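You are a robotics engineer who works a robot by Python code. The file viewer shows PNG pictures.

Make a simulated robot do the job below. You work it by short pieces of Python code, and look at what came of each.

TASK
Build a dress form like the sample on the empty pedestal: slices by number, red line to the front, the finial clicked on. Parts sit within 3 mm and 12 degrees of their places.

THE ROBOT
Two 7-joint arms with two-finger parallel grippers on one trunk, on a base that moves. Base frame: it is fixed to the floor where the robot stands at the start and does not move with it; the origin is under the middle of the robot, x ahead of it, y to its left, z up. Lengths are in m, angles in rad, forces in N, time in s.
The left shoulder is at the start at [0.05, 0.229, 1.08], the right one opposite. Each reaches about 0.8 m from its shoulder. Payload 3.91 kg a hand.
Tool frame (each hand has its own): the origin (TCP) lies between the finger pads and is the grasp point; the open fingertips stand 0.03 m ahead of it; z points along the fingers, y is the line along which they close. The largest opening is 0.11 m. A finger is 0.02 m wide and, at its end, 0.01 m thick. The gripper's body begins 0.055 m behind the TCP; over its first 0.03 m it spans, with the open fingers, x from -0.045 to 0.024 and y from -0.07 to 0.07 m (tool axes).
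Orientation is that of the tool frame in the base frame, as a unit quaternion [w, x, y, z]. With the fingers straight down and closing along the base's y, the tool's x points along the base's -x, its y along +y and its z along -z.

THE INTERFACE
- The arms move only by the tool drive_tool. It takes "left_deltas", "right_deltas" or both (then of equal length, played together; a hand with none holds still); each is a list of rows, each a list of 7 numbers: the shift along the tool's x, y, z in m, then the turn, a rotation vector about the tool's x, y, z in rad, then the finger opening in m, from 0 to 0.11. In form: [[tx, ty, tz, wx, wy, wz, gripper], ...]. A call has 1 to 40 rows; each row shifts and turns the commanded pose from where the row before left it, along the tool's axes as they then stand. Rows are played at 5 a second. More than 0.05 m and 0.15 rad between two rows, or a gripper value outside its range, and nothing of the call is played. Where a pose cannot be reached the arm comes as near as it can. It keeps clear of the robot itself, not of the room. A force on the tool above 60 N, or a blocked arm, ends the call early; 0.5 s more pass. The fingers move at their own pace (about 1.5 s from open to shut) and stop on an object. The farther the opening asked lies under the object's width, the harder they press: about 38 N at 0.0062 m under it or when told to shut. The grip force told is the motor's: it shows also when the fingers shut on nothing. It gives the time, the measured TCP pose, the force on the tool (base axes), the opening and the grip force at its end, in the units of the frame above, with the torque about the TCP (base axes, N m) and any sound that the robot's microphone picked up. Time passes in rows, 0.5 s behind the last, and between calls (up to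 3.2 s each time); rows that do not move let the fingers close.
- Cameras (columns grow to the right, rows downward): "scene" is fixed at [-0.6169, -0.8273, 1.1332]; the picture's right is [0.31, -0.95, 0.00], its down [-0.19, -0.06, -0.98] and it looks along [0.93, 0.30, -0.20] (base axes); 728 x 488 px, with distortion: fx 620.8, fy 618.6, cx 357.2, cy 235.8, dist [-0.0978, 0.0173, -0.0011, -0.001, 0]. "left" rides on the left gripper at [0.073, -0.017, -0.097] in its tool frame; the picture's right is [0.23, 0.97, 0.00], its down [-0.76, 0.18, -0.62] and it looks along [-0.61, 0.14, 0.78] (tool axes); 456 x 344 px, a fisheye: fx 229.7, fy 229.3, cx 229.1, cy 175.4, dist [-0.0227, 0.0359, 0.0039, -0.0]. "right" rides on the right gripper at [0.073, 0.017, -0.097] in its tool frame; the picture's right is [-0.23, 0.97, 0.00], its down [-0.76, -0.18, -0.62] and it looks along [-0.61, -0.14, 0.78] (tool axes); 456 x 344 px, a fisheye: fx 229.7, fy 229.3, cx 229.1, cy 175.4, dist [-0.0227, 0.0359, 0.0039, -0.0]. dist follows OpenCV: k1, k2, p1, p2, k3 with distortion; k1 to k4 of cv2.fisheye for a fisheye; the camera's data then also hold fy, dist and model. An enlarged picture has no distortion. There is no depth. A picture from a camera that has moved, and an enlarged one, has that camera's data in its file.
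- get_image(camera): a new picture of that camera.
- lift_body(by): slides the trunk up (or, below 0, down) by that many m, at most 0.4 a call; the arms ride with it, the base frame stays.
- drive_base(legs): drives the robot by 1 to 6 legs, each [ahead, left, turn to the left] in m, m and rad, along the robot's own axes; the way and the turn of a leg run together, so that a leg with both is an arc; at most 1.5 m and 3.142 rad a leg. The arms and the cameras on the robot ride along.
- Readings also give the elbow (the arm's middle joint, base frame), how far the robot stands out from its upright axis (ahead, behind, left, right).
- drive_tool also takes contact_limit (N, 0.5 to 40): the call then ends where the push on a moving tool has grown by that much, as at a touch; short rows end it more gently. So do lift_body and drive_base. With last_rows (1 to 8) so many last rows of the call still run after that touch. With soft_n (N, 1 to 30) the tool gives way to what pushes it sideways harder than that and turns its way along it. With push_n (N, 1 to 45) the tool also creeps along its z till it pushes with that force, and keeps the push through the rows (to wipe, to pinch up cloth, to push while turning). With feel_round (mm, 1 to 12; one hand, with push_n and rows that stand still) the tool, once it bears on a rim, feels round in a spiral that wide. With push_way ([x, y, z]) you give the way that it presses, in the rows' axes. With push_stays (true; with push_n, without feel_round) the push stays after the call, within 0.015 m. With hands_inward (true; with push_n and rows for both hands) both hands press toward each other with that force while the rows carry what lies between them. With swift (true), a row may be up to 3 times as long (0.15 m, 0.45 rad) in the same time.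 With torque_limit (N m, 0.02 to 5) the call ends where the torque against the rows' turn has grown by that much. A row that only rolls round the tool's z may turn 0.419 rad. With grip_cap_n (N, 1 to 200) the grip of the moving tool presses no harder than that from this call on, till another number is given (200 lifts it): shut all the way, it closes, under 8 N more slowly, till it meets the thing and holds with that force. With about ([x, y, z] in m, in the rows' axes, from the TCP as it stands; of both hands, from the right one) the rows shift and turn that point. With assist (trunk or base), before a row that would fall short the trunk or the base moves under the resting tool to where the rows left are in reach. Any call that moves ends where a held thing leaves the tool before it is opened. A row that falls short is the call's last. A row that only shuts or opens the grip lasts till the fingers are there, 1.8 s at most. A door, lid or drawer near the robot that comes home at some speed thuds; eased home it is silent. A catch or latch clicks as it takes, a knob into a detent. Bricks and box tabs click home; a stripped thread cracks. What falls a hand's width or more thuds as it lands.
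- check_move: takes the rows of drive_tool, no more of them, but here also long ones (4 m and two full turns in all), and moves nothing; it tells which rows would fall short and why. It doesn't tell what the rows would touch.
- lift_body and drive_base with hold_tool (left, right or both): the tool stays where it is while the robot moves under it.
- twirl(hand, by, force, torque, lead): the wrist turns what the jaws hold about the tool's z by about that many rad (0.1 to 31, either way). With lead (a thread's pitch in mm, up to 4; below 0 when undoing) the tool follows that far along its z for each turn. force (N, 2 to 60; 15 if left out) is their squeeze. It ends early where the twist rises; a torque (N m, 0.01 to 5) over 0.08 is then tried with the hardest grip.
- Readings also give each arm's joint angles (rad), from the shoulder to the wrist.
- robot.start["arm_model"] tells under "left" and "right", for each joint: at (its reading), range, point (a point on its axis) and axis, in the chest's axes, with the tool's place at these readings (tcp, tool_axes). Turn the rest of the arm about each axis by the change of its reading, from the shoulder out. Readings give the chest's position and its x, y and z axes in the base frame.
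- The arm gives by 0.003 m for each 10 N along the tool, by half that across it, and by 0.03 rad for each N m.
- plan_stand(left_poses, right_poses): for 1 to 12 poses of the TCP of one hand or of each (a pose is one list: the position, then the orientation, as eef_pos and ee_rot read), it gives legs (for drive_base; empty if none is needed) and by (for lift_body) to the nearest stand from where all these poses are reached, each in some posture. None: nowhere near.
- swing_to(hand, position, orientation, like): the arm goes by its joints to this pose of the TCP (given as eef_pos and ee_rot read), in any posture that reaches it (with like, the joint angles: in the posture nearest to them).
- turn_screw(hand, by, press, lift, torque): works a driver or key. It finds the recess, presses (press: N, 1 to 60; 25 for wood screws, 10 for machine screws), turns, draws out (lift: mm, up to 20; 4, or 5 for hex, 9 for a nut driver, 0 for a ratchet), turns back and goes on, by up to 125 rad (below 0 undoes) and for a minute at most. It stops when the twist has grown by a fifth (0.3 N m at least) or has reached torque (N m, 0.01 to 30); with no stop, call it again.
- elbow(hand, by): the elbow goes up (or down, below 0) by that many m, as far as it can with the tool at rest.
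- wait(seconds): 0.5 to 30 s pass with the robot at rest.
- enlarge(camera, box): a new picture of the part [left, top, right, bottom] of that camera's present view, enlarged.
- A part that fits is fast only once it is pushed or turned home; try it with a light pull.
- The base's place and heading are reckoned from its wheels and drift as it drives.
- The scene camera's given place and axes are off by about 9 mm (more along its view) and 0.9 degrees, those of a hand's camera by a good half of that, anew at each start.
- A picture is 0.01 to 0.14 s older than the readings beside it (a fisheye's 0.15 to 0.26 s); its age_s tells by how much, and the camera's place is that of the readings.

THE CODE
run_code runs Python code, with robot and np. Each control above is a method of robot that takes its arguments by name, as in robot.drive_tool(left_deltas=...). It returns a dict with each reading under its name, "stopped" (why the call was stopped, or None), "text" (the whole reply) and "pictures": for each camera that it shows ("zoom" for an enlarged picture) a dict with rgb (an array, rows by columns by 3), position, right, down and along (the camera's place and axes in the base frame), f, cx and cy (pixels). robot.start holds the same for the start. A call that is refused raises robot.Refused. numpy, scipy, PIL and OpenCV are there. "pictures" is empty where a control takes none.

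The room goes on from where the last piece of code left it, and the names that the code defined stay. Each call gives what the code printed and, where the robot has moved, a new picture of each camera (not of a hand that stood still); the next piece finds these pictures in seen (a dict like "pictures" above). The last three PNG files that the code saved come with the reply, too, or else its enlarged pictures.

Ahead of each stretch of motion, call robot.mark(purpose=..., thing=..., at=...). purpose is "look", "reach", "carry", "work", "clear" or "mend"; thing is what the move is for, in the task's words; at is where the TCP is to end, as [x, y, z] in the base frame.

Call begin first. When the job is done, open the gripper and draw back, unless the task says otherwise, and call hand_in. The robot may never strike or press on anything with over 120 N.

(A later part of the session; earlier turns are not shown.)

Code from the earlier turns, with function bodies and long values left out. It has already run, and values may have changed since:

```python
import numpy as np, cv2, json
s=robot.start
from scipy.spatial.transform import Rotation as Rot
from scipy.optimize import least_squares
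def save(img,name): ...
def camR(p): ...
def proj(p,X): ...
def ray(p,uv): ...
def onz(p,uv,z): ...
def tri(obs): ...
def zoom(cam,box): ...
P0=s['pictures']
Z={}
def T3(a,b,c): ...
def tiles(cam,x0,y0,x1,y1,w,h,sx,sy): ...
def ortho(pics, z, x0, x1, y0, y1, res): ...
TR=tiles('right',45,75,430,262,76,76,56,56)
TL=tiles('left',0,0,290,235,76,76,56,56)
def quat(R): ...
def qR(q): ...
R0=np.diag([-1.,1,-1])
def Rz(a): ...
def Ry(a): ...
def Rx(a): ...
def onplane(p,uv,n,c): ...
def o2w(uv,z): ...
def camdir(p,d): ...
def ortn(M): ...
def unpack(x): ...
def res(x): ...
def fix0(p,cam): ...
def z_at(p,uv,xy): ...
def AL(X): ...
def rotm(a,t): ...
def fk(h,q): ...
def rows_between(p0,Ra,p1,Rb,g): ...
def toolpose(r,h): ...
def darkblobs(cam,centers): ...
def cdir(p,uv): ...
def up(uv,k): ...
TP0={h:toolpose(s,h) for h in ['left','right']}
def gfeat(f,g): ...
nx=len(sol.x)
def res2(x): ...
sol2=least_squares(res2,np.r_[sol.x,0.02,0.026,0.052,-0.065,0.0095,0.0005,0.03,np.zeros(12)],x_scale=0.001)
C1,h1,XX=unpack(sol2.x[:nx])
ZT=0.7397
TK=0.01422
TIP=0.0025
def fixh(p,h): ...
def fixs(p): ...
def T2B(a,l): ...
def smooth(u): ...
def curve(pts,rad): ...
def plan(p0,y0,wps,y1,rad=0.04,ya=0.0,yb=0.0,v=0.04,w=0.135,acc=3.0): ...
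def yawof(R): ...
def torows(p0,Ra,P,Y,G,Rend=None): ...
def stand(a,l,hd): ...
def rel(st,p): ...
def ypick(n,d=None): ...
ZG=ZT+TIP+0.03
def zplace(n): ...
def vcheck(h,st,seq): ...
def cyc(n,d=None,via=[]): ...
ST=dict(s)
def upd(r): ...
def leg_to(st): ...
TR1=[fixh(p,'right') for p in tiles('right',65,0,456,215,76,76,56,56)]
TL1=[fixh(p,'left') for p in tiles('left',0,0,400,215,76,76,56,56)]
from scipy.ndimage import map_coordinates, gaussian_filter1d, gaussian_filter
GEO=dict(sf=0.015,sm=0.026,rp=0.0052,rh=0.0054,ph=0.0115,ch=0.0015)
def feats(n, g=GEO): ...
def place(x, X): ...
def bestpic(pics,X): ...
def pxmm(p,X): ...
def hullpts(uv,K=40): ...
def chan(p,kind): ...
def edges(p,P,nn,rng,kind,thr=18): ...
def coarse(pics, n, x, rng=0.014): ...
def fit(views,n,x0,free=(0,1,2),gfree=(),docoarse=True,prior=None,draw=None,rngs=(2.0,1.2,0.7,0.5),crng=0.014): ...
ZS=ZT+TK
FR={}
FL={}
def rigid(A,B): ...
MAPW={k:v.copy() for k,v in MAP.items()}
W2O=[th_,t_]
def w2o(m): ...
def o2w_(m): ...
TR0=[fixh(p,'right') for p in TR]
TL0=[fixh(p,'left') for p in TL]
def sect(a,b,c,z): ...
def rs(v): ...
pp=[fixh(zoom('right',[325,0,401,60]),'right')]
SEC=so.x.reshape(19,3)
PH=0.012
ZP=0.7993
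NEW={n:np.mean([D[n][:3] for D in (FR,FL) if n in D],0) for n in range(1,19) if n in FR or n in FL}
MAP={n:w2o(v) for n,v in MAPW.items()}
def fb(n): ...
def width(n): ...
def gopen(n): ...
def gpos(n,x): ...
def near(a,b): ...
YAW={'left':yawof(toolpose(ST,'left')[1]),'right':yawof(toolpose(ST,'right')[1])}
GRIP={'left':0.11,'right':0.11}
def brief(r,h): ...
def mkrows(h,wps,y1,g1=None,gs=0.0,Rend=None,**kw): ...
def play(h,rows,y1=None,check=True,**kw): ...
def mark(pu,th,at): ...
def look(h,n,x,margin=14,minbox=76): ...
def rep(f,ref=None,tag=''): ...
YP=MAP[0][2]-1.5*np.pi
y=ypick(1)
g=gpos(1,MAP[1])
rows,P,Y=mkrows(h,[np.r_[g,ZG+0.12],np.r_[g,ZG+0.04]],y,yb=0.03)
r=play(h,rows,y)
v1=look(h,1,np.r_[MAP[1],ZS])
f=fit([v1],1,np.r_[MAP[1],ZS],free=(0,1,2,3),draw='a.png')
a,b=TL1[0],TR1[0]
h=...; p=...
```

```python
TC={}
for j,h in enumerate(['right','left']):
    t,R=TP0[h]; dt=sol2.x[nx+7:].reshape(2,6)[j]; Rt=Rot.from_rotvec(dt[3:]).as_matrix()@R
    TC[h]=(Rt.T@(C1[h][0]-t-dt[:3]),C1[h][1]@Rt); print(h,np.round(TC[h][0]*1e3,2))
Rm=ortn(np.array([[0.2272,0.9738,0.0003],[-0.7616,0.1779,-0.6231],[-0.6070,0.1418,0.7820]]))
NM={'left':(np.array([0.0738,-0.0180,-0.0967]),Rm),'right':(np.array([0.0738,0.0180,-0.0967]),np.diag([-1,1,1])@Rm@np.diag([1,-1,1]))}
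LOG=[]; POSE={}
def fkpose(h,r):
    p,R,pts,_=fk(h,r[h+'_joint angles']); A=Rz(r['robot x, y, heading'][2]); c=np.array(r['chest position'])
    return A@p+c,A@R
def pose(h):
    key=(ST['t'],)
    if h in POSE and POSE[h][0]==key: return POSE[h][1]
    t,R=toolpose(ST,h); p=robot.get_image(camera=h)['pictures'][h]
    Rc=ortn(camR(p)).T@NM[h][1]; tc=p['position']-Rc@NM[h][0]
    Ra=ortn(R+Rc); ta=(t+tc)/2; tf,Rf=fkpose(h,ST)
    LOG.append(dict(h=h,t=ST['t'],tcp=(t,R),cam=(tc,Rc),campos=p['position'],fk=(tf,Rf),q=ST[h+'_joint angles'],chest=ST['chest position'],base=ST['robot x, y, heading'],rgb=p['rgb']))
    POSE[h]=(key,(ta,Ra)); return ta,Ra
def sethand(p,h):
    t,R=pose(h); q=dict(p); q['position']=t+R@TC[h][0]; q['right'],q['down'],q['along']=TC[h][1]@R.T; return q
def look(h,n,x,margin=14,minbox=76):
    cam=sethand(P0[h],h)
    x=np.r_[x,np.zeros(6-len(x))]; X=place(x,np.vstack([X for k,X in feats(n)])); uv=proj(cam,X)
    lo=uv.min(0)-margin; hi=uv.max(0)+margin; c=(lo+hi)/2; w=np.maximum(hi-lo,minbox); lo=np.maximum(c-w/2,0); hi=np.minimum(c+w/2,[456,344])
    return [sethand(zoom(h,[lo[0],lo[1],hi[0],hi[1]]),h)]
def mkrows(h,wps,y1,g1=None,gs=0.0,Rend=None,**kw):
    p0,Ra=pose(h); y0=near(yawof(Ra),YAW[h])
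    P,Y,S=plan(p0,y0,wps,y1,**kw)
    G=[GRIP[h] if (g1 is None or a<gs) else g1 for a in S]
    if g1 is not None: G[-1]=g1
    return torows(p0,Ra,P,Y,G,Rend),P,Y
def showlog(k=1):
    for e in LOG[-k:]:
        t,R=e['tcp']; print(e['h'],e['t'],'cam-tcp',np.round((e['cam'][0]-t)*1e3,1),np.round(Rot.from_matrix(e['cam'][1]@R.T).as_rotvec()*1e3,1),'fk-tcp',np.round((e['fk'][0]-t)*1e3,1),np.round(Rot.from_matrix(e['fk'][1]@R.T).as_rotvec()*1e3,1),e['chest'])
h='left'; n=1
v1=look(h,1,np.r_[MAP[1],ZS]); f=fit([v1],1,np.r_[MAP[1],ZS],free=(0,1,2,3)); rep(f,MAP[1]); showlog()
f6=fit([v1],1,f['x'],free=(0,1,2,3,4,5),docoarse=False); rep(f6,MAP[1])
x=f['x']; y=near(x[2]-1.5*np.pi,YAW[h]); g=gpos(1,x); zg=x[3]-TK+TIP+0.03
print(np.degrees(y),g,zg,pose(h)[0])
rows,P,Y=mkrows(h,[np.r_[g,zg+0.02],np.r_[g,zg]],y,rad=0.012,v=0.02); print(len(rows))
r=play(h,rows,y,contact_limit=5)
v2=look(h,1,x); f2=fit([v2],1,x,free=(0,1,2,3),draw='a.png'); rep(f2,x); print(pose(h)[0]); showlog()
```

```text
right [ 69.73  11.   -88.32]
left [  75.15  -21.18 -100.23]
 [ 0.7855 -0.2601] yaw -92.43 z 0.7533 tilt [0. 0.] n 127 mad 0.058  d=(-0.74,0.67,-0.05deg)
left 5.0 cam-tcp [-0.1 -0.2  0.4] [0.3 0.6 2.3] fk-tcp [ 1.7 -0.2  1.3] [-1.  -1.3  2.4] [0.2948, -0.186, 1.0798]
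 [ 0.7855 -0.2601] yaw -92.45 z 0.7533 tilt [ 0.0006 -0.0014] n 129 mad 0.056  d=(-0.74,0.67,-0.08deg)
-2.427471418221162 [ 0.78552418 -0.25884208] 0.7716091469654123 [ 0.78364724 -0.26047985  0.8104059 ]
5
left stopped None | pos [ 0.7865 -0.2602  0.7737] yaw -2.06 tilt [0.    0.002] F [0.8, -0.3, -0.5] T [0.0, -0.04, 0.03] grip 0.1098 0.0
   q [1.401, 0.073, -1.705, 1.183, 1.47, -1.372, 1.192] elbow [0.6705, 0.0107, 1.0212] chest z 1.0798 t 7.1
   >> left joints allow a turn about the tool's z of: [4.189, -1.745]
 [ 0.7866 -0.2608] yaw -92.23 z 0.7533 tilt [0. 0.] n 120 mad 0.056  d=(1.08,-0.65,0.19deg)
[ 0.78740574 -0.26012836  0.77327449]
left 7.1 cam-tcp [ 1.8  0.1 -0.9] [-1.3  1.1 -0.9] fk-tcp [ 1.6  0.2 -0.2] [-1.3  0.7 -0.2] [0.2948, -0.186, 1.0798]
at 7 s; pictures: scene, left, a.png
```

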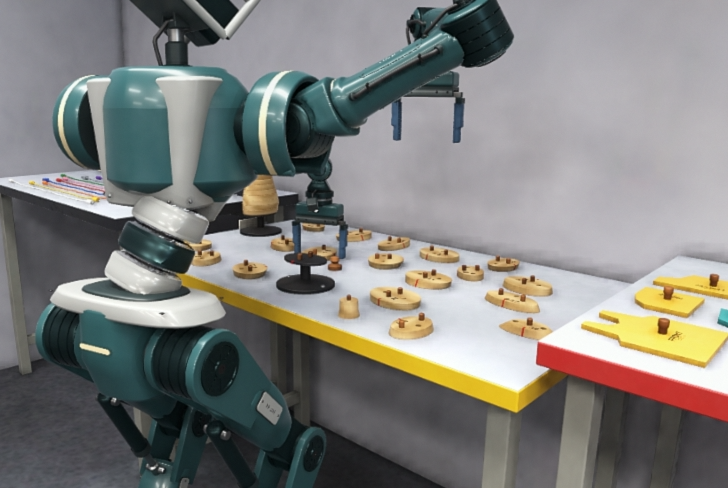

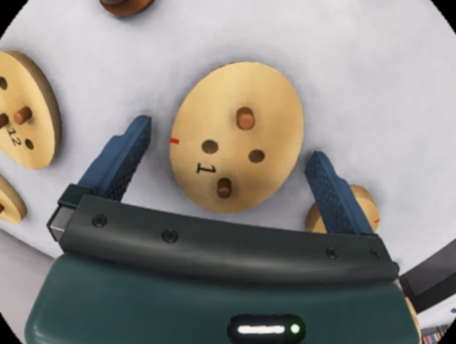

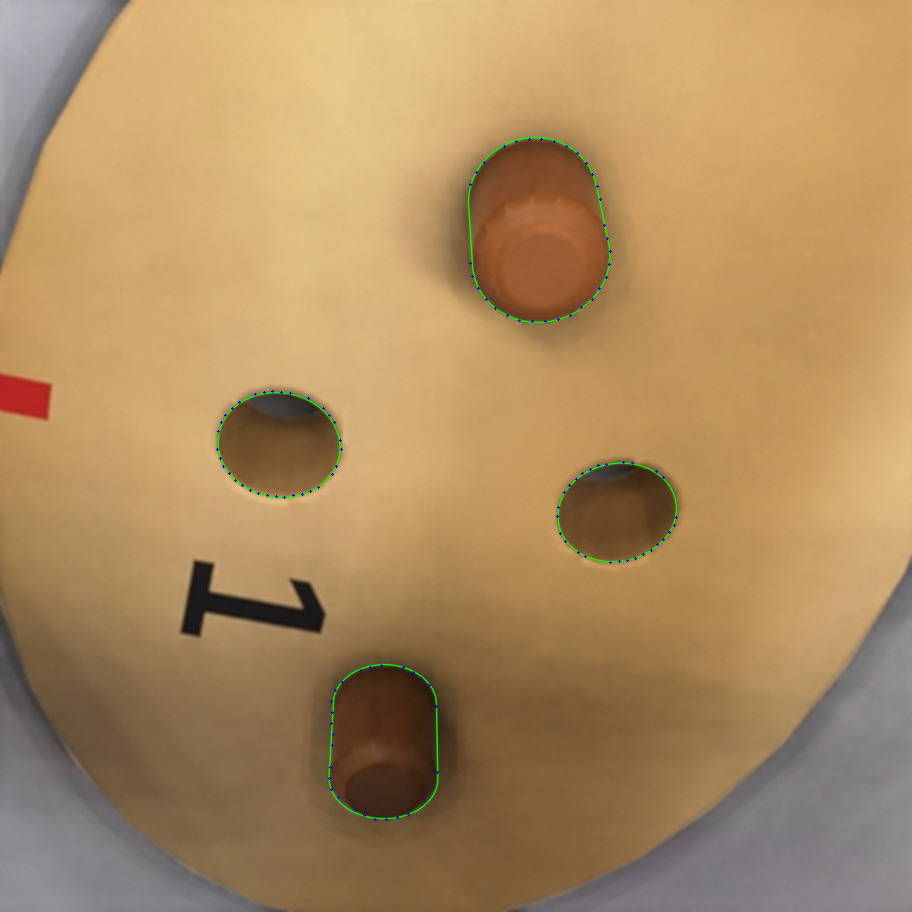

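```python
from scipy.sparse import lil_matrix
def refpts(n):
    return np.array([np.r_[X[:48].mean(0)[:2],0.006 if k=='p' else 0] for k,X in feats(n)])
REF={n:refpts(n) for n in range(20)}
def featobs(f,n):
    out=[]; FS=feats(n)
    for p,fi,E,nn,sc_ in f['obs']:
        if len(E)<14: continue
        r=(E*nn).sum(1)-(proj(p,place(f['x'],FS[fi][1]))@nn.T).max(0)
        A=np.c_[nn,np.ones(len(nn))]; w=np.ones(len(r))
        for _ in range(4):
            Aw=np.vstack([A*w[:,None],[0,0,2.0]]); c=np.linalg.lstsq(Aw,np.r_[r*w,0],rcond=None)[0]; e=r-A@c; w=1/np.sqrt(1+(e/0.5)**2)
        ev=np.linalg.eigvalsh(np.linalg.inv(Aw.T@Aw)[:2,:2]).max()
        if ev>0.4 or np.median(np.abs(e))>0.6: continue
        uv=proj(p,place(f['x'],REF[n][fi:fi+1]))[0]+c[:2]; d=cdir(p,uv)
        dist=np.linalg.norm(place(f['x'],REF[n][fi:fi+1])[0]-p['position'])
        out.append((fi,d,np.hypot(0.00008/dist,0.0002)*max(1,np.sqrt(ev/0.1))))
    return out
LM={n:np.r_[MAP[n],ZS] for n in range(1,19)}; LM[0]=np.r_[MAP[0],ZP]   # key: n on the table, 100+n on the stack
STOPS=[]
def addstop(h,pics,lms,t,R,sd=(0.001,0.002),tag=''):
    ob=[]
    for n,x0 in lms.items():
        x0=np.r_[x0,0,0]
        if bestpic(pics,x0[[0,1,3]][None]) is None: continue
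        try: f=fit([pics],n%100,x0,docoarse=False,rngs=(3,2,1.2,0.9))
        except Exception: f=None
        if f and f['mad']<0.16 and np.linalg.norm(f['x'][:2]-x0[:2])<0.004: ob+=[(n,)+o for o in featobs(f,n%100)]
    STOPS.append(dict(h=h,t0=t,R0=R,t=t,R=R,sd=sd,ob=ob,tag=tag)); print(tag,len(ob),sorted({o[0] for o in ob}))
def handof(p,h):
    R=ortn(camR(p)).T@TC[h][1]; return p['position']-R@TC[h][0],R
Rw=Rz(W2O[0]); tw=np.r_[W2O[1],0]
def tomap(p):
    q=dict(p); q['position']=Rw@p['position']+tw; q['right'],q['down'],q['along']=camR(p)@Rw.T; return q
for h,T,sd,tag in [('right',[tomap(p) for p in TR0+[fixh(Z['r_ped'],'right')]],(0.003,0.003),'r0'),('left',[tomap(p) for p in TL0],(0.003,0.003),'l0'),('right',TR1+pp,(0.001,0.002),'r1'),('left',TL1,(0.001,0.002),'l1')]:
    addstop(h,T,LM,*handof(T[0],h),sd=sd,tag=tag)
def stopres(sp,t,R,lm):
    c=t+R@TC[sp['h']][0]; Rc=TC[sp['h']][1]@R.T; r=[]
    if sp['ob']:
        if 'arr' not in sp or sp['arr'][0]!=len(sp['ob']):
            D=np.array([o[2] for o in sp['ob']]); e1=np.cross(D,[0.,1,0]); e1/=np.linalg.norm(e1,axis=1)[:,None]
            sp['arr']=(len(D),np.array([REF[o[0]%100][o[1]] for o in sp['ob']]),e1,np.cross(D,e1),np.array([o[3] for o in sp['ob']]))
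        _,Q,e1,e2,sg=sp['arr']; L=np.array([lm[o[0]] for o in sp['ob']]); cs_,sn=np.cos(L[:,2]),np.sin(L[:,2])
        X=np.c_[L[:,0]+cs_*Q[:,0]-sn*Q[:,1],L[:,1]+sn*Q[:,0]+cs_*Q[:,1],L[:,3]+Q[:,2]]
        Y=(X-c)@Rc.T; Y/=np.linalg.norm(Y,axis=1)[:,None]; r=np.c_[(Y*e1).sum(1)/sg,(Y*e2).sum(1)/sg].ravel()
    return np.r_[r,(t-sp['t0'])/sp['sd'][0],Rot.from_matrix(R@sp['R0'].T).as_rotvec()/sp['sd'][1]]
def BA(verbose=True):
    keys=sorted({o[0] for sp in STOPS for o in sp['ob']}); ns=len(STOPS); L0=np.array([LM[k] for k in keys]); tab=np.array([0<k<20 for k in keys])
    def un(v):
        lm=L0+v[6*ns:-1].reshape(-1,4); return [(sp['t']+v[6*i:6*i+3],Rot.from_rotvec(v[6*i+3:6*i+6]).as_matrix()@sp['R']) for i,sp in enumerate(STOPS)],lm
    def rs_(v):
        ps,lm=un(v); d=dict(zip(keys,lm))
        return np.concatenate([stopres(sp,*ps[i],d) for i,sp in enumerate(STOPS)]+[((lm-L0)/[0.01,0.01,0.1,0.01]).ravel(),(lm[tab,3]-ZS-v[-1])/0.00005])
    v0=np.zeros(6*ns+4*len(keys)+1); m=len(rs_(v0)); Sp=lil_matrix((m,len(v0)),dtype=int); k0=0
    for i,sp in enumerate(STOPS):
        k=2*len(sp['ob'])+6; Sp[k0:k0+k,6*i:6*i+6]=1
        for j,o in enumerate(sp['ob']): c=6*ns+4*keys.index(o[0]); Sp[k0+2*j:k0+2*j+2,c:c+4]=1
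        k0+=k
    for j in range(4*len(keys)): Sp[k0+j,6*ns+j]=1
    k0+=4*len(keys)
    for j,i in enumerate(np.where(tab)[0]): Sp[k0+j,6*ns+4*i+3]=1; Sp[k0+j,-1]=1
    from scipy.optimize._numdiff import approx_derivative,group_columns
    Sp=Sp.tocsr(); gr=group_columns(Sp); v=v0.copy()
    for it in range(6):
        r=rs_(v); J=approx_derivative(rs_,v,method='2-point',abs_step=1e-7,sparsity=(Sp,gr)).toarray(); w=1/(1+(r/2.5)**2)
        H=J.T@(J*w[:,None]); v-=np.linalg.solve(H,J.T@(w*r))
    ps,lm=un(v); r=rs_(v)
    for sp,(t,R) in zip(STOPS,ps): sp['t'],sp['R']=t,R
    for k,l in zip(keys,lm): LM[k]=l
    if verbose: print('BA rms',round(float(np.sqrt(np.mean(r**2))),2),'med',round(float(np.median(np.abs(r))),2),'table top z',round(ZS+v[-1],4))
    return keys,np.linalg.inv(H),ns
keys,cov,ns=BA()
for sp in STOPS: print(sp['tag'],np.round((sp['t']-sp['t0'])*1e3,2),np.round(Rot.from_matrix(sp['R']@sp['R0'].T).as_rotvec()*1e3,1),np.round(np.sqrt(np.mean(stopres(sp,sp['t'],sp['R'],LM)[:-6]**2)),2))
print(LM[0],np.sqrt(np.diag(cov))[6*ns:6*ns+4]); print(np.round(np.array([LM[n][:2]-MAP[n][:2] for n in range(19)])*1e3,1).tolist())
```

```text
r0 38 [0, 1, 2, 5, 7, 8, 10, 11, 12, 14, 17, 18]
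l0 40 [0, 2, 3, 5, 6, 8, 10, 11, 12, 13, 14]
r1 52 [0, 1, 2, 3, 4, 5, 8, 10, 11, 12, 14, 16, 17, 18]
l1 49 [1, 2, 3, 5, 6, 8, 9, 10, 12, 13, 14, 15, 17]
BA rms 0.4 med 0.21 table top z 0.7536
r0 [-1.71 -0.28 -0.66] [-2.  -2.   0.3] 0.43
l0 [-0.9  -0.24 -0.5 ] [-0.7  0.7  1.6] 0.43
r1 [ 0.   -0.82  0.23] [ 0.3 -1.4 -2.1] 0.42
l1 [ 0.19  1.01 -0.04] [-1.4  0.8  0.2] 0.45
[ 0.55344768 -0.32504266  2.72480427  0.79982492] [0.00066469 0.00069649 0.00433044 0.00068836]
[[-0.2, -0.5], [0.8, 0.0], [0.5, -0.6], [0.8, -0.6], [0.1, -1.2], [1.0, 0.2], [0.9, 0.4], [-0.6, -0.8], [0.4, -0.7], [-0.3, 0.5], [0.6, -1.0], [1.4, -0.1], [0.7, -0.3], [-0.2, 0.4], [0.3, -0.5], [0.0, 0.5], [2.1, -1.1], [0.2, -0.9], [-0.1, -0.6]]
at 7 s; pictures: none, as the robot has not moved
```

```python
OM=[np.eye(3),np.zeros(3)]      # odometry -> map
ONTABLE=set(range(1,19)); TOP=[0]; HELD={'left':None,'right':None}
def topkey(): return 0 if TOP[0]==0 else 100+TOP[0]
def rawpose(h):
    t,R=toolpose(ST,h); p=robot.get_image(camera=h)['pictures'][h]
    Rc=ortn(camR(p)).T@NM[h][1]; tc=p['position']-Rc@NM[h][0]; tf,Rf=fkpose(h,ST)
    LOG.append(dict(h=h,t=ST['t'],tcp=(t,R),cam=(tc,Rc),fk=(tf,Rf),q=ST[h+'_joint angles'],chest=ST['chest position'],base=ST['robot x, y, heading'],OM=(OM[0].copy(),OM[1].copy())))
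    return OM[0]@((t+tc)/2)+OM[1],OM[0]@ortn(R+Rc)
def pose(h):
    if h not in POSE or POSE[h][0]!=(ST['t'],): POSE[h]=((ST['t'],),rawpose(h))
    return POSE[h][1]
def visible(h,X):
    t,R=pose(h); c=TC[h][0]; Xt=(X-t)@R; cam=sethand(P0[h],h); uv=proj(cam,X)
    ok=(uv[:,0]>5)&(uv[:,0]<451)&(uv[:,1]>4)&(uv[:,1]<300)&(np.hypot(uv[:,0]-229,uv[:,1]-175)<235)
    def at(z): return c+(Xt-c)*((z-c[2])/(Xt[:,2]-c[2]))[:,None]
    q=at(-0.055); ok&=~((q[:,0]<0.026)&(np.abs(q[:,1])<0.075))
    w=ST[h+'_grip_width']/2
    for z in np.arange(-0.055,0.031,0.004):
        q=at(z); ok&=~((np.abs(q[:,0])<0.012)&(np.abs(q[:,1])>w-0.001)&(np.abs(q[:,1])<w+(0.012 if z>0 else 0.019))&(Xt[:,2]>z))
    if HELD[h]:
        n=HELD[h]; a,b=(SEC[n,0]+0.003,w+0.002) if n<19 else (0.02,0.02)
        for z in (0.016,0.033): q=at(z); ok&=~((q[:,0]/a)**2+(q[:,1]/b)**2<1.05)
    cw=cam['position']; m=LM[0]; zt=ZP+TOP[0]*TK
    for z in np.arange(ZP-0.006,zt+0.001,0.007):
        q=cw+(X-cw)*((z-cw[2])/(X[:,2]-cw[2]))[:,None]; d=(q[:,:2]-m[:2])@Rz(m[2])[:2,:2]
        ok&=~(((d[:,0]/0.046)**2+(d[:,1]/0.06)**2<1)&(X[:,2]<z-0.001))
    return ok
def localize(h,extra={},maxn=7,sd=(0.001,0.002),skip=(),wide=False,ba=False):
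    t,R=pose(h); cands=[]
    for k in [n for n in ONTABLE if n not in skip]:
        X=place(np.r_[LM[k],0,0],REF[k]); v=visible(h,X)
        if v.sum()>=2: cands.append((np.linalg.norm(X.mean(0)-t)/(v.sum()/4)**0.5,k))
    ks=[k for _,k in sorted(cands)[:maxn]]
    if topkey() not in skip and topkey() in LM and visible(h,place(np.r_[LM[topkey()],0,0],REF[TOP[0]])).any(): ks.append(topkey())
    for k,x in extra.items():
        LM[k]=np.array(x[:4]); 
        if k not in ks: ks.append(k)
    ob=[]
    for k in ks:
        x0=np.r_[LM[k],0,0]
        try:
            v=look(h,k%100,x0,margin=14 if not wide else 22)
            f=fit([v],k%100,x0,docoarse=wide or k in extra,rngs=(3,2,1.2,0.9),crng=0.014 if wide else 0.005)
        except Exception as e: f=None
        if f and f['mad']<0.16 and np.linalg.norm(f['x'][:2]-x0[:2])<(0.02 if wide else 0.005): ob+=[(k,)+o for o in featobs(f,k%100)]
    sp=dict(h=h,t0=t,R0=R,t=t,R=R,sd=sd,ob=ob,tag=f"{h[0]}{ST['t']}",log=[e for e in LOG if e['h']==h][-1]); STOPS.append(sp)
    ex=[k for k in extra if any(o[0]==k for o in ob)]
    def un(v):
        lm=dict(LM); lm.update({k:LM[k]+v[6+4*i:10+4*i] for i,k in enumerate(ex)}); return t+v[:3],Rot.from_rotvec(v[3:6]).as_matrix()@R,lm
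    so=least_squares(lambda v:np.r_[stopres(sp,*un(v)),v[6:]/np.tile([0.01,0.01,0.1,0.003],len(ex))],np.zeros(6+4*len(ex)),loss='cauchy',f_scale=2.5,x_scale=0.001)
    if wide:
        so=least_squares(lambda v:stopres(sp,*un(v)),np.zeros(6),loss='soft_l1',x_scale=0.001) if not ex else so
    sp['t'],sp['R'],lm=un(so.x); LM.update({k:lm[k] for k in ex})
    if ba: BA()
    POSE[h]=((ST['t'],),(sp['t'],sp['R'])); e=sp['log']; m=lambda a:np.round((e['OM'][0]@a[0]+e['OM'][1]-sp['t'])*1e3,1)
    rr=stopres(sp,sp['t'],sp['R'],LM)[:-6]
    print('  loc',sp['tag'],np.round(sp['t'],4),'yaw',round(np.degrees(yawof(sp['R'])),2),'lm',sorted({o[0] for o in ob}),len(ob),'rms',round(float(np.sqrt(np.mean(rr**2))),2) if len(rr) else None,'sd',np.round(np.sqrt(np.diag(np.linalg.inv(so.jac.T@so.jac)))[:3]*1e3,2),'| tcp',m(e['tcp']),'cam',m(e['cam']),'fk',m(e['fk']))
    return sp
POSE.clear()
sp=localize('left',ba=True)
print(LM[1], sp['t'][2]-0.03-(LM[1][3]-TK))
```

```text
BA rms 0.39 med 0.21 table top z 0.7535
  loc l7.1 [ 0.7877 -0.2601  0.7735] yaw -2.14 lm [1, 12] 8 rms 0.3 sd [0.11 0.06 0.18] | tcp [-1.2 -0.1  0.2] cam [ 0.6  0.1 -0.6] fk [ 0.3  0.2 -0. ]
[ 0.78692015 -0.26074845 -1.61182584  0.75346081] 0.004241192080420397
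at 7 s; pictures: 193_zoom.png, 194_zoom.png
```

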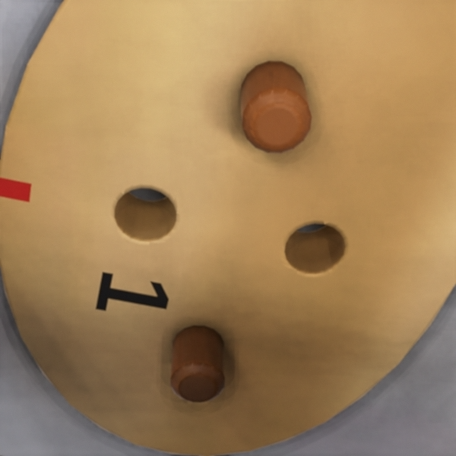

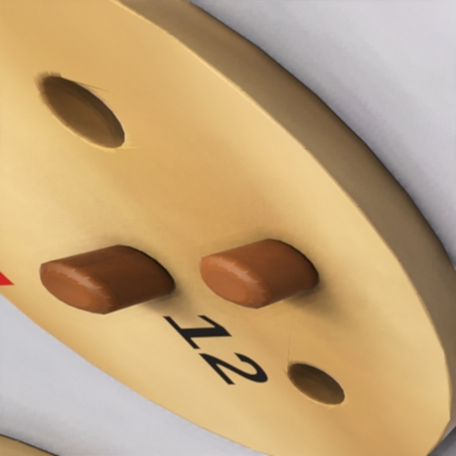

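```python
def name(n): return {19:'neck',20:'finial'}.get(n,f'slice {n}')
INH={}
def inhand(h,n,x0=None,draw='a.png',free=(0,1,2,3,4,5)):
    t,R=pose(h)
    if x0 is None:
        ts,Rs=INH[h]; Rw_=R@Rs; yw=np.arctan2(Rw_[1,0],Rw_[0,0]); pw=t+R@ts; e=Rot.from_matrix(Rz(yw).T@Rw_).as_rotvec(); x0=np.r_[pw[:2],yw,pw[2],e[:2]]
    x0=np.r_[x0,np.zeros(6-len(x0))]; v=look(h,n,x0); f=fit([v],n,x0,free=free,draw=draw,crng=0.008,rngs=(2.5,1.5,1.0,0.7),prior={3:0.003,4:0.05,5:0.05}); x=f['x']
    Rw_=Rz(x[2])@Rot.from_rotvec([x[4],x[5],0]).as_matrix(); INH[h]=(R.T@(x[[0,1,3]]-t),R.T@Rw_)
    nom=(Rz(-1.5*np.pi)@R0).T; e=Rot.from_matrix(INH[h][1]@nom.T).as_rotvec()
    print('  in hand',n,np.round(INH[h][0]*1e3,2),'rot(deg, tool axes)',np.round(np.degrees(e),2),'n',f['n'],'mad',round(f['mad'],3)); return f
h='left'; n=1
rows=[[0,0,0.0015,0,0,0,0.095],[0,0,0,0,0,0,0.0]]
r=play(h,rows,check=False)
HELD[h]=1; ONTABLE.discard(1)
f=inhand(h,1,LM[1])
```

```text
left stopped None | pos [ 0.787  -0.2596  0.7705] yaw -2.06 tilt [0.    0.002] F [0.5, -0.1, 0.2] T [-0.02, -0.05, 0.02] grip 0.0804 37.4
   q [1.398, 0.073, -1.705, 1.182, 1.466, -1.368, 1.19] elbow [0.6697, 0.0142, 1.0247] chest z 1.0798 t 8.4
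   >> left joints allow a turn about the tool's z of: [4.189, -1.745]
  in hand 1 [ 0.91 -1.04 17.48] rot(deg, tool axes) [-0.14 -0.18  0.2 ] n 125 mad 0.059
at 8 s; pictures: scene, left, a.png
```

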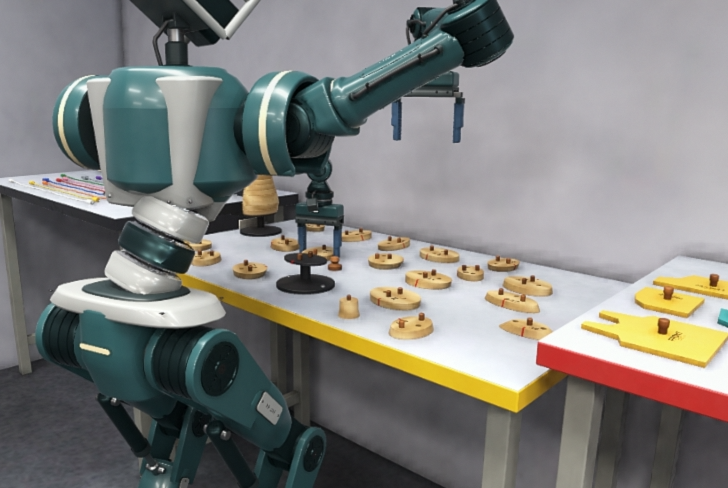

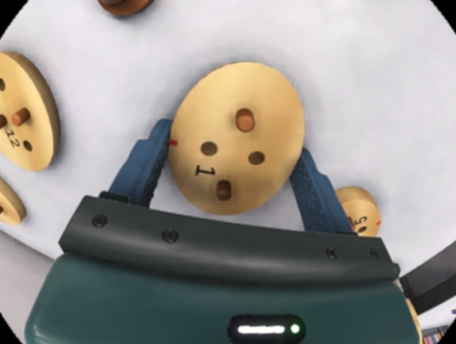

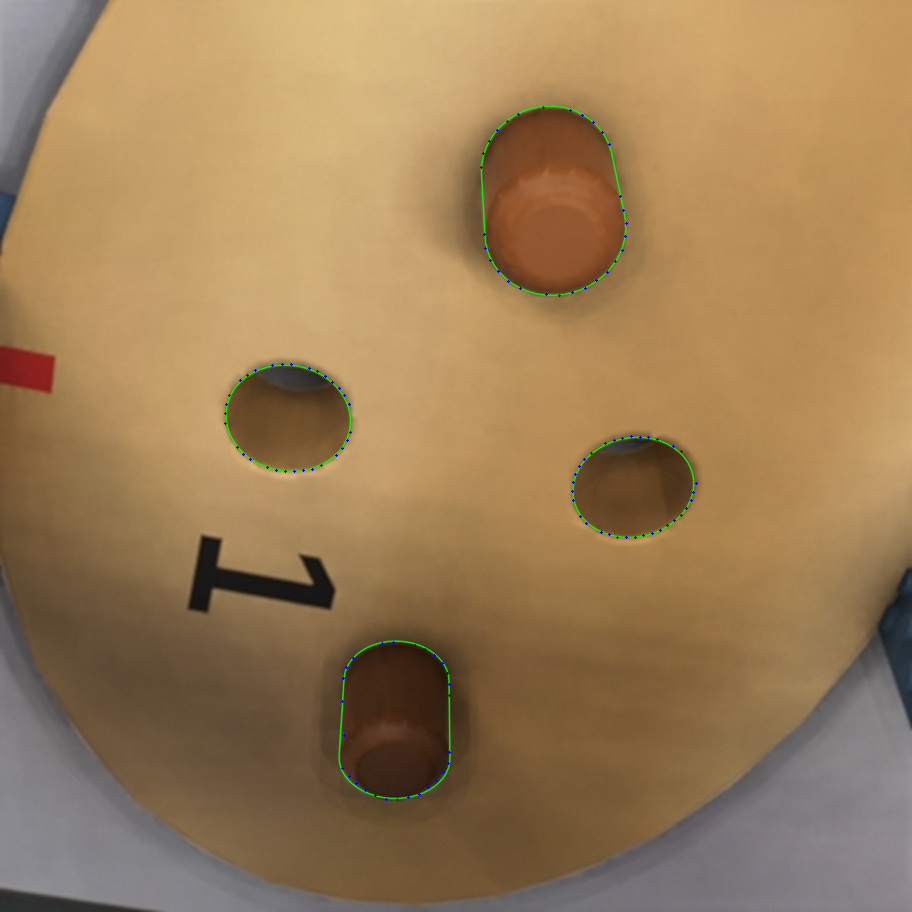

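```python
def hand_for(h,n,dz):
    m=LM[topkey()]; th_={19:0.030}.get(n,TK); ts,Rs=INH[h]
    Rt=Rz(m[2])@Rs.T; pt=np.r_[m[:2],m[3]+th_+dz]-Rt@ts
    y=yawof(Rt); e=Rot.from_matrix((Rz(y)@R0).T@Rt).as_rotvec()
    return pt,near(y,YP),e
def toO(p): return OM[0].T@(np.array(p)-OM[1])
def mark(pu,th,at): robot.mark(purpose=pu,thing=th,at=[round(float(a),4) for a in toO(at)])
def report_align(h,n):
    t,R=pose(h); ts,Rs=INH[h]; m=LM[topkey()]; Rw_=R@Rs; bot=t+R@ts+Rw_@[0,0,-{19:0.030}.get(n,TK)]
    e=Rot.from_matrix(Rz(m[2]).T@Rw_).as_rotvec(); d=Rz(-m[2])@(bot-m[[0,1,3]])
    print('  ALIGN front,side,height mm',np.round(d*1e3,2),'rot deg',np.round(np.degrees(e),2)); return d,e
HOV=PH+0.005
def carry(h,n,via=[],lift=0.05,over=0.025,rad=0.04,**kw):
    t,R=pose(h); pt,y,e=hand_for(h,n,HOV)
    wps=[t+[0,0,lift]]+[np.array(v) for v in via]+[pt+[0,0,over],pt]
    rows,P,Y=mkrows(h,wps,y,Rend=e,rad=rad,ya=0.025,yb=0.02,**kw); print('rows',len(rows))
    mark('carry',name(n),pt-[0,0,HOV]); r=play(h,rows,y)
    localize(h); inhand(h,n); return report_align(h,n)
d,e=carry('left',1,lift=0.08)
```

```text
rows 19
left stopped None | pos [ 0.5541 -0.3261  0.8481] yaw -113.41 tilt [-0.0033  0.005 ] F [0.0, 0.2, -0.7] T [-0.03, -0.01, 0.0] grip 0.0804 37.7
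   q [1.525, -0.117, -1.684, 1.799, 1.497, -1.48, 0.037] elbow [0.6617, -0.0502, 1.067] chest z 1.0843 t 12.8
   >> left joints allow a turn about the tool's z of: [2.967, -2.967]
  loc l12.8 [ 0.5552 -0.3268  0.8477] yaw -113.6 lm [3, 10, 12] 9 rms 0.35 sd [0.37 0.23 0.5 ] | tcp [-1.1  0.7  0.4] cam [-0.1 -1.9  0.2] fk [-0.5  0.8  0.6]
  in hand 1 [ 0.83 -1.03 17.44] rot(deg, tool axes) [ 0.05 -0.4   0.25] n 143 mad 0.043
  ALIGN front,side,height mm [-1.45 -0.12 16.38] rot deg [0.11 0.09 0.01]
at 13 s; pictures: scene, left, a.png
```

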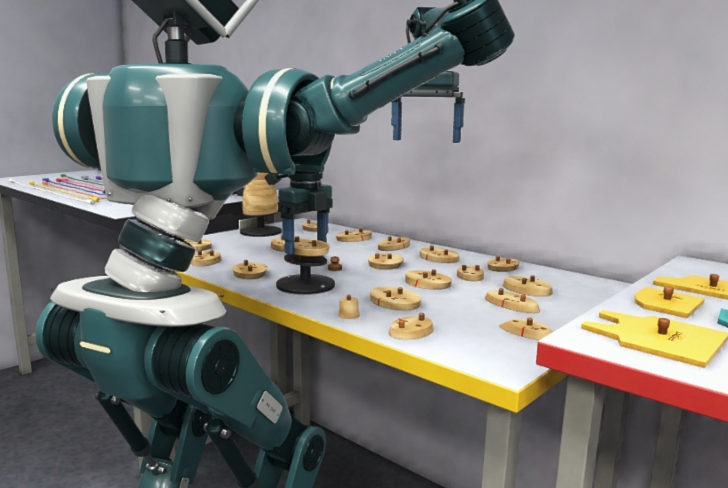

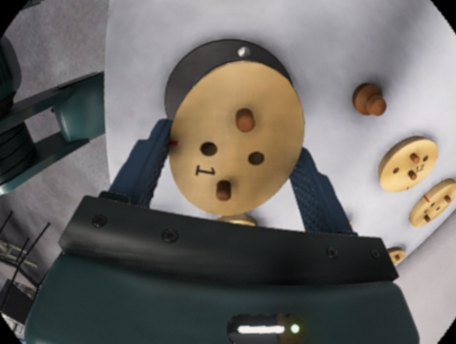

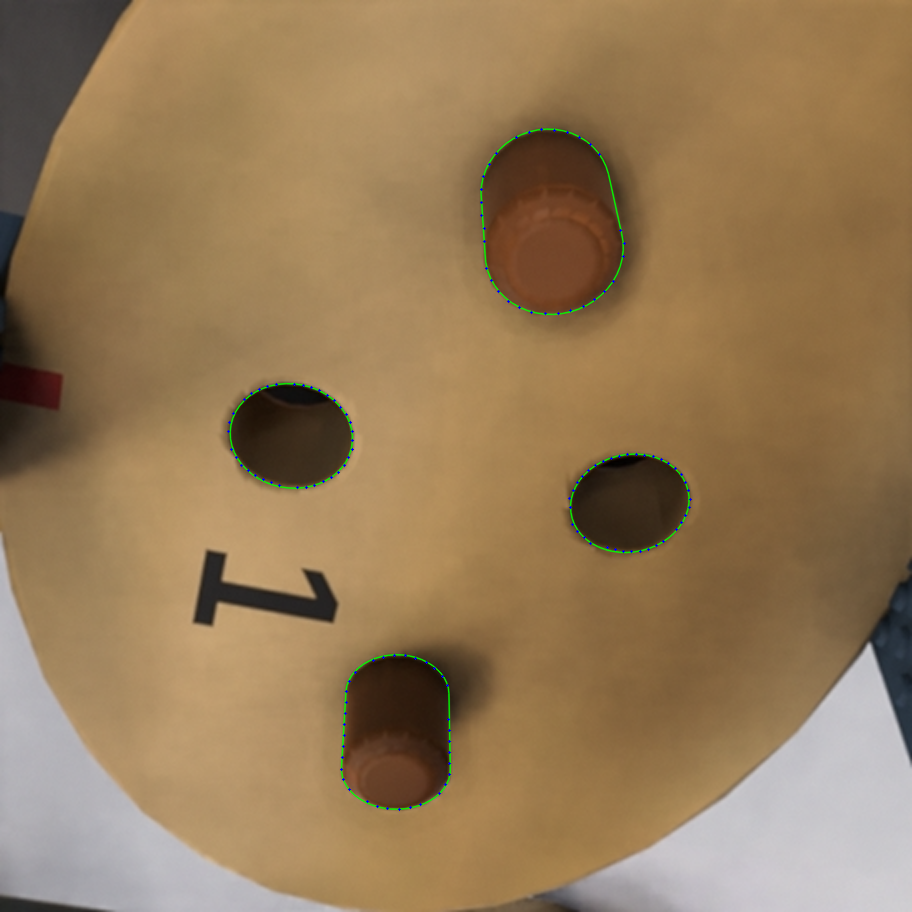

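```python
def szoom(X,w=80):
    cam=tomap(fixs(P0['scene'])); uv=proj(cam,X)[0]; hh=w*2/3
    return tomap(fixs(zoom('scene',[uv[0]-w/2,uv[1]-hh/2,uv[0]+w/2,uv[1]+hh/2])))
def heldx(h):
    t,R=pose(h); ts,Rs=INH[h]; Rw_=R@Rs; yw=np.arctan2(Rw_[1,0],Rw_[0,0]); pw=t+R@ts; e=Rot.from_matrix(Rz(yw).T@Rw_).as_rotvec(); return np.r_[pw[:2],yw,pw[2],e[:2]]
def scene_pegs(p,n,x):
    # image shift (mm) of the pegs against the model
    x=np.r_[x,np.zeros(6-len(x))]; sh=np.zeros(2); sc_=pxmm(p,x[[0,1,3]])
    for rg in (3,2,1,0.7):
        A=[];b=[]
        for k,X in feats(n):
            if k!='p': continue
            uv=proj(p,place(x,X))+sh; P,nn,H=hullpts(uv); E,ok=edges(p,P,nn,rg*sc_,'red',thr=12)
            A.append(nn[ok]); b.append(((E*nn).sum(1)-(uv@nn.T).max(0))[ok])
        A=np.vstack(A); b=np.concatenate(b); A=np.c_[A,np.ones(len(A))]
        so=least_squares(lambda c:np.r_[A@c-b,c[2]],np.zeros(3),loss='cauchy',f_scale=0.7); sh+=so.x[:2]
    return sh/sc_,len(b)
p=szoom(LM[0][[0,1,3]]+[0,0,0.02],100); save(p['rgb'],'a.png')
print('pedestal',scene_pegs(p,0,LM[0])); print('held',scene_pegs(p,1,heldx('left')))
d=(heldx('left')[:2]-LM[0][:2]); print('model lateral offset',d@p['right'][:2]*1e3)
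pb=sethand(zoom('left',[155,30,305,130]),'left')
def rim(p,c,r,z):
    v=np.r_[c,r]
    for rg in (3,1.5,1):
        X=np.c_[v[0]+v[2]*np.cos(np.linspace(0,2*np.pi,200)),v[1]+v[2]*np.sin(np.linspace(0,2*np.pi,200)),np.full(200,z)]
        P,nn,H=hullpts(proj(p,X),160); E,ok=edges(p,P,nn,rg*pxmm(p,X.mean(0)),'dark',thr=30)
        Wp=onz(p,E[ok],z); out=map_coordinates(chan(p,'wood'),[(E+nn*6)[ok,1],(E+nn*6)[ok,0]],order=1,mode='nearest')>-15
        ins=map_coordinates(chan(p,'dark'),[(E-nn*6)[ok,1],(E-nn*6)[ok,0]],order=1,mode='nearest')<70; Wp=Wp[out&ins]
        so=least_squares(lambda v:(np.linalg.norm(Wp[:,:2]-v[:2],axis=1)-v[2])*1e3,v,loss='cauchy',f_scale=0.3,x_scale=0.001); v=so.x
    return v,len(Wp),np.median(np.abs(so.fun))
for z in (ZT,ZT+0.007): v,k,m=rim(pb,LM[0][:2],0.062,z); print(z,np.round(Rz(-LM[0][2])[:2,:2]@(v[:2]-LM[0][:2])*1e3,2),v[2],k,m)
save(pb['rgb'],'b.png')
```

```text
pedestal (array([-0.21282523, -0.65128471]), 13)
held (array([-0.52372839, -0.3414071 ]), 11)
model lateral offset 0.8605496126942459
0.7397 [-0.44  1.96] 0.0636376850448751 65 0.07927274332721057
0.7467 [ 0.21 -0.55] 0.061522878171598655 66 0.08041666507245526
at 13 s; pictures: a.png, b.png
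```

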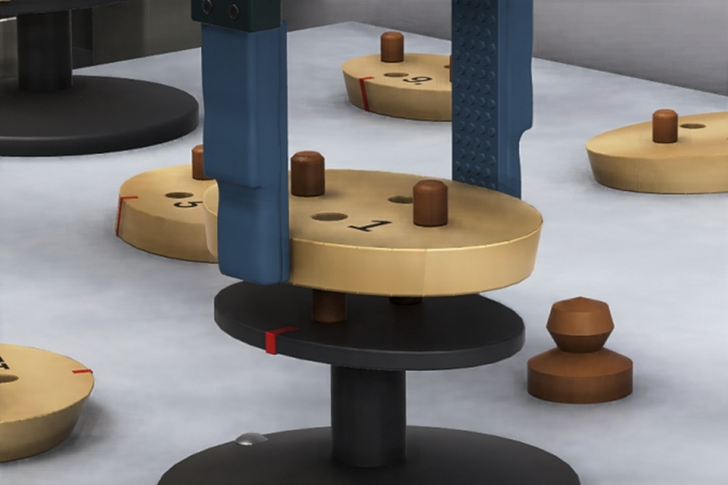

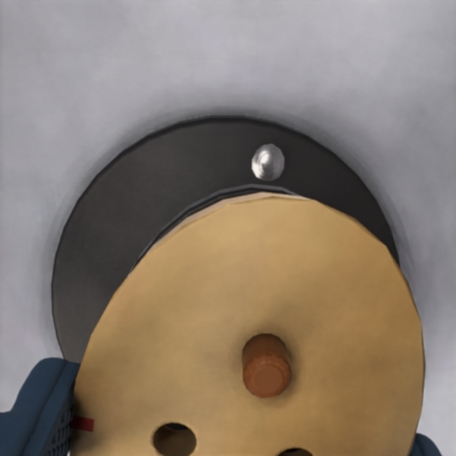

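```python
def lower(h,n,press=0.0008,lim=7):
    t,R=pose(h); pt,y,e=hand_for(h,n,-press); y0=near(yawof(R),y)
    H=t[2]-pt[2]; zs=[0.0012,0.0026,0.0042,0.0062]
    k=int(np.ceil((H-zs[-1])/0.0035)); zs+=list(np.linspace(zs[-1],H,k+1)[1:])
    P=np.array([np.r_[pt[:2],t[2]-a] for a in zs]); P[0,:2]=t[:2]+0.8*(pt[:2]-t[:2]); Y=np.full(len(P),y); Y[0]=y0+0.8*(y-y0)
    rows=torows(t,R,P,Y,[GRIP[h]]*len(P),e)
    r=play(h,rows,y,contact_limit=lim)
    localize(h); inhand(h,n); return report_align(h,n)
d,e=lower('left',1)
p=szoom(LM[0][[0,1,3]]+[0,0,0.02],100); save(p['rgb'],'b.png')
```

```text
left stopped None | pos [ 0.5536 -0.3252  0.8309] yaw -113.57 tilt [-0.0039  0.0023] F [-0.7, -2.3, -1.3] T [-0.08, -0.05, 0.01] grip 0.0804 38.2
   q [1.499, -0.117, -1.716, 1.796, 1.466, -1.456, 0.038] elbow [0.6659, -0.0453, 1.0573] chest z 1.0842 t 14.7
   >> left joints allow a turn about the tool's z of: [2.967, -2.967]
  loc l14.7 [ 0.5541 -0.3265  0.8333] yaw -113.58 lm [3, 10, 12] 9 rms 0.39 sd [0.42 0.26 0.53] | tcp [-0.5  1.3 -2.4] cam [-1.7 -0.6 -0.8] fk [-0.6  1.2 -0.9]
  in hand 1 [ 0.84 -1.03 17.42] rot(deg, tool axes) [ 0.05 -0.38  0.24] n 149 mad 0.038
  ALIGN front,side,height mm [-0.38  0.1   1.94] rot deg [0.15 0.15 0.03]
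at 15 s; pictures: scene, left, a.png, b.png
```

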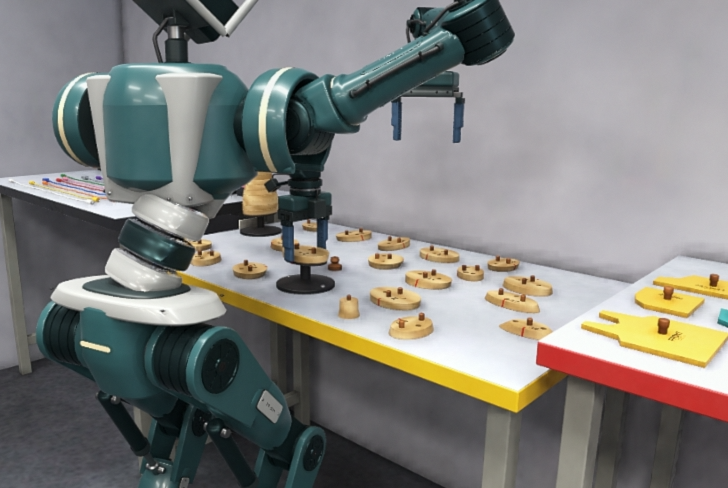

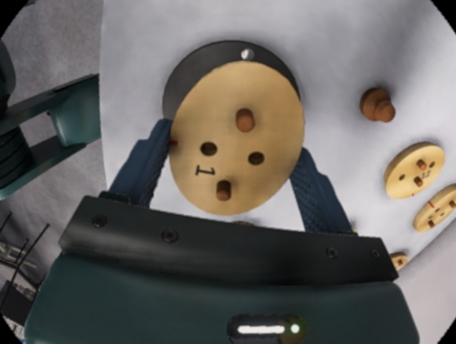

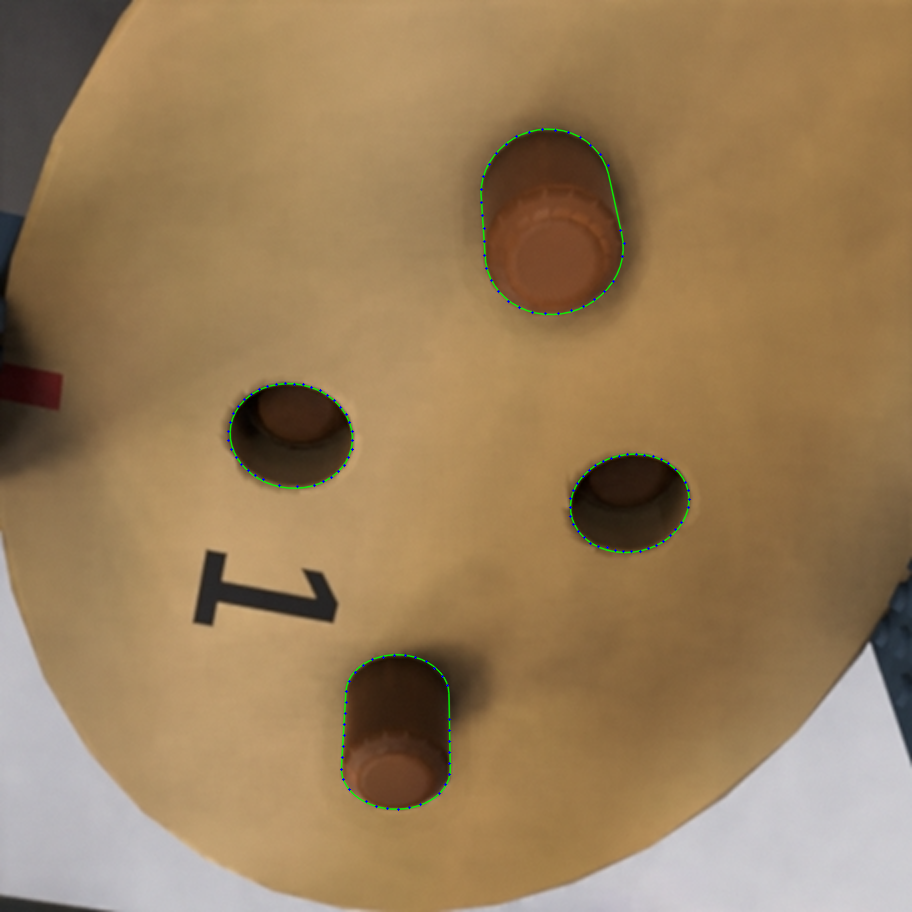

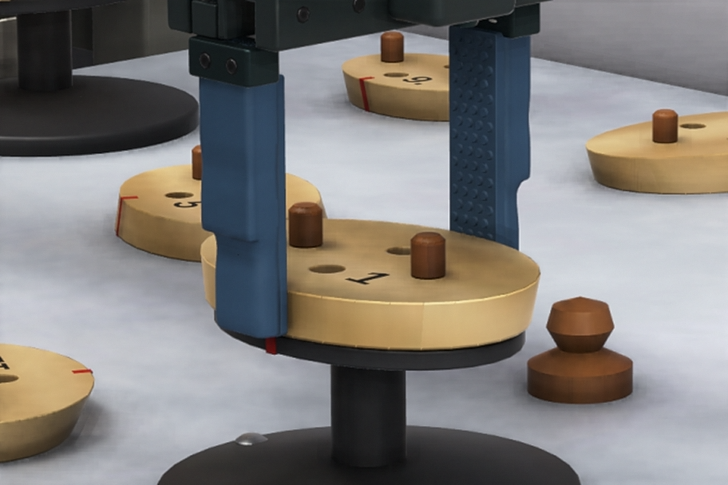

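```python
h='left'
r=play(h,[[0,0,0.0012,0,0,0,0.0],[0,0,0.0010,0,0,0,0.0]],contact_limit=5)
p=szoom(LM[0][[0,1,3]]+[0,0,0.02],100); save(p['rgb'],'b.png')
def release(h,n,g1=None,up=0.035):
    t,R=pose(h); w=ST[h+'_grip_width']; g=min(0.11,w+0.016) if g1 is None else g1
    mark('clear',name(n),t+[0,0,up])
    rows=[[0,0,0,0,0,0,float(g)]]+[[0,0,-a*up,0,0,0,float(g)] for a in (0.12,0.28,0.35,0.25)]
    m=LM[topkey()]; r=play(h,rows); HELD[h]=None; TOP[0]=n
    x=np.r_[m[:3],m[3]+{19:0.030}.get(n,TK)]
    localize(h,extra={100+n:x},ba=True); l=LM[100+n]
    print('  PLACED',n,'front,side mm',np.round(Rz(-LM[0][2])[:2,:2]@(l[:2]-LM[0][:2])*1e3,2),'yaw',round(np.degrees(l[2]-LM[0][2]),2),'z over plate',round((l[3]-LM[0][3])*1e3,2),'expected',round(n*TK*1e3,2))
    f=fit([look(h,n,l)],n,l,free=(0,1,2,3,4,5),docoarse=False,draw='a.png'); rep(f)
release('left',1,g1=0.098)
```

```text
left stopped None | pos [ 0.5529 -0.3249  0.8315] yaw -113.57 tilt [-0.0005  0.0044] F [1.4, -2.3, 1.7] T [-0.03, 0.09, -0.04] grip 0.0804 37.7
   q [1.496, -0.119, -1.716, 1.791, 1.47, -1.457, 0.035] elbow [0.6644, -0.0498, 1.0593] chest z 1.0842 t 15.3
   >> left joints allow a turn about the tool's z of: [2.967, -2.967]
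left stopped None | pos [ 0.5524 -0.3252  0.8636] yaw -113.57 tilt [0.0023 0.0039] F [0.0, 0.1, 0.3] T [-0.01, 0.02, 0.0] grip 0.0983 0.0
   q [1.543, -0.115, -1.646, 1.81, 1.529, -1.511, 0.04] elbow [0.6663, -0.0489, 1.0741] chest z 1.0842 t 17.3
   >> left joints allow a turn about the tool's z of: [2.967, -2.967]
BA rms 0.53 med 0.23 table top z 0.7535
  loc l17.3 [ 0.5506 -0.3239  0.8604] yaw -113.57 lm [10, 12, 101] 9 rms 0.82 sd [0.76 0.5  0.9 ] | tcp [ 1.8 -1.3  3.2] cam [ 0.2 -3.2  4.2] fk [ 1.3 -1.2  3.9]
  PLACED 1 front,side mm [ 2.04 -1.23] yaw 0.11 z over plate 13.87 expected 14.22
 [ 0.5518 -0.3238] yaw 156.21 z 0.8132 tilt [0.0152 0.0033] n 135 mad 0.036
at 17 s; pictures: scene, left, b.png, a.png
```

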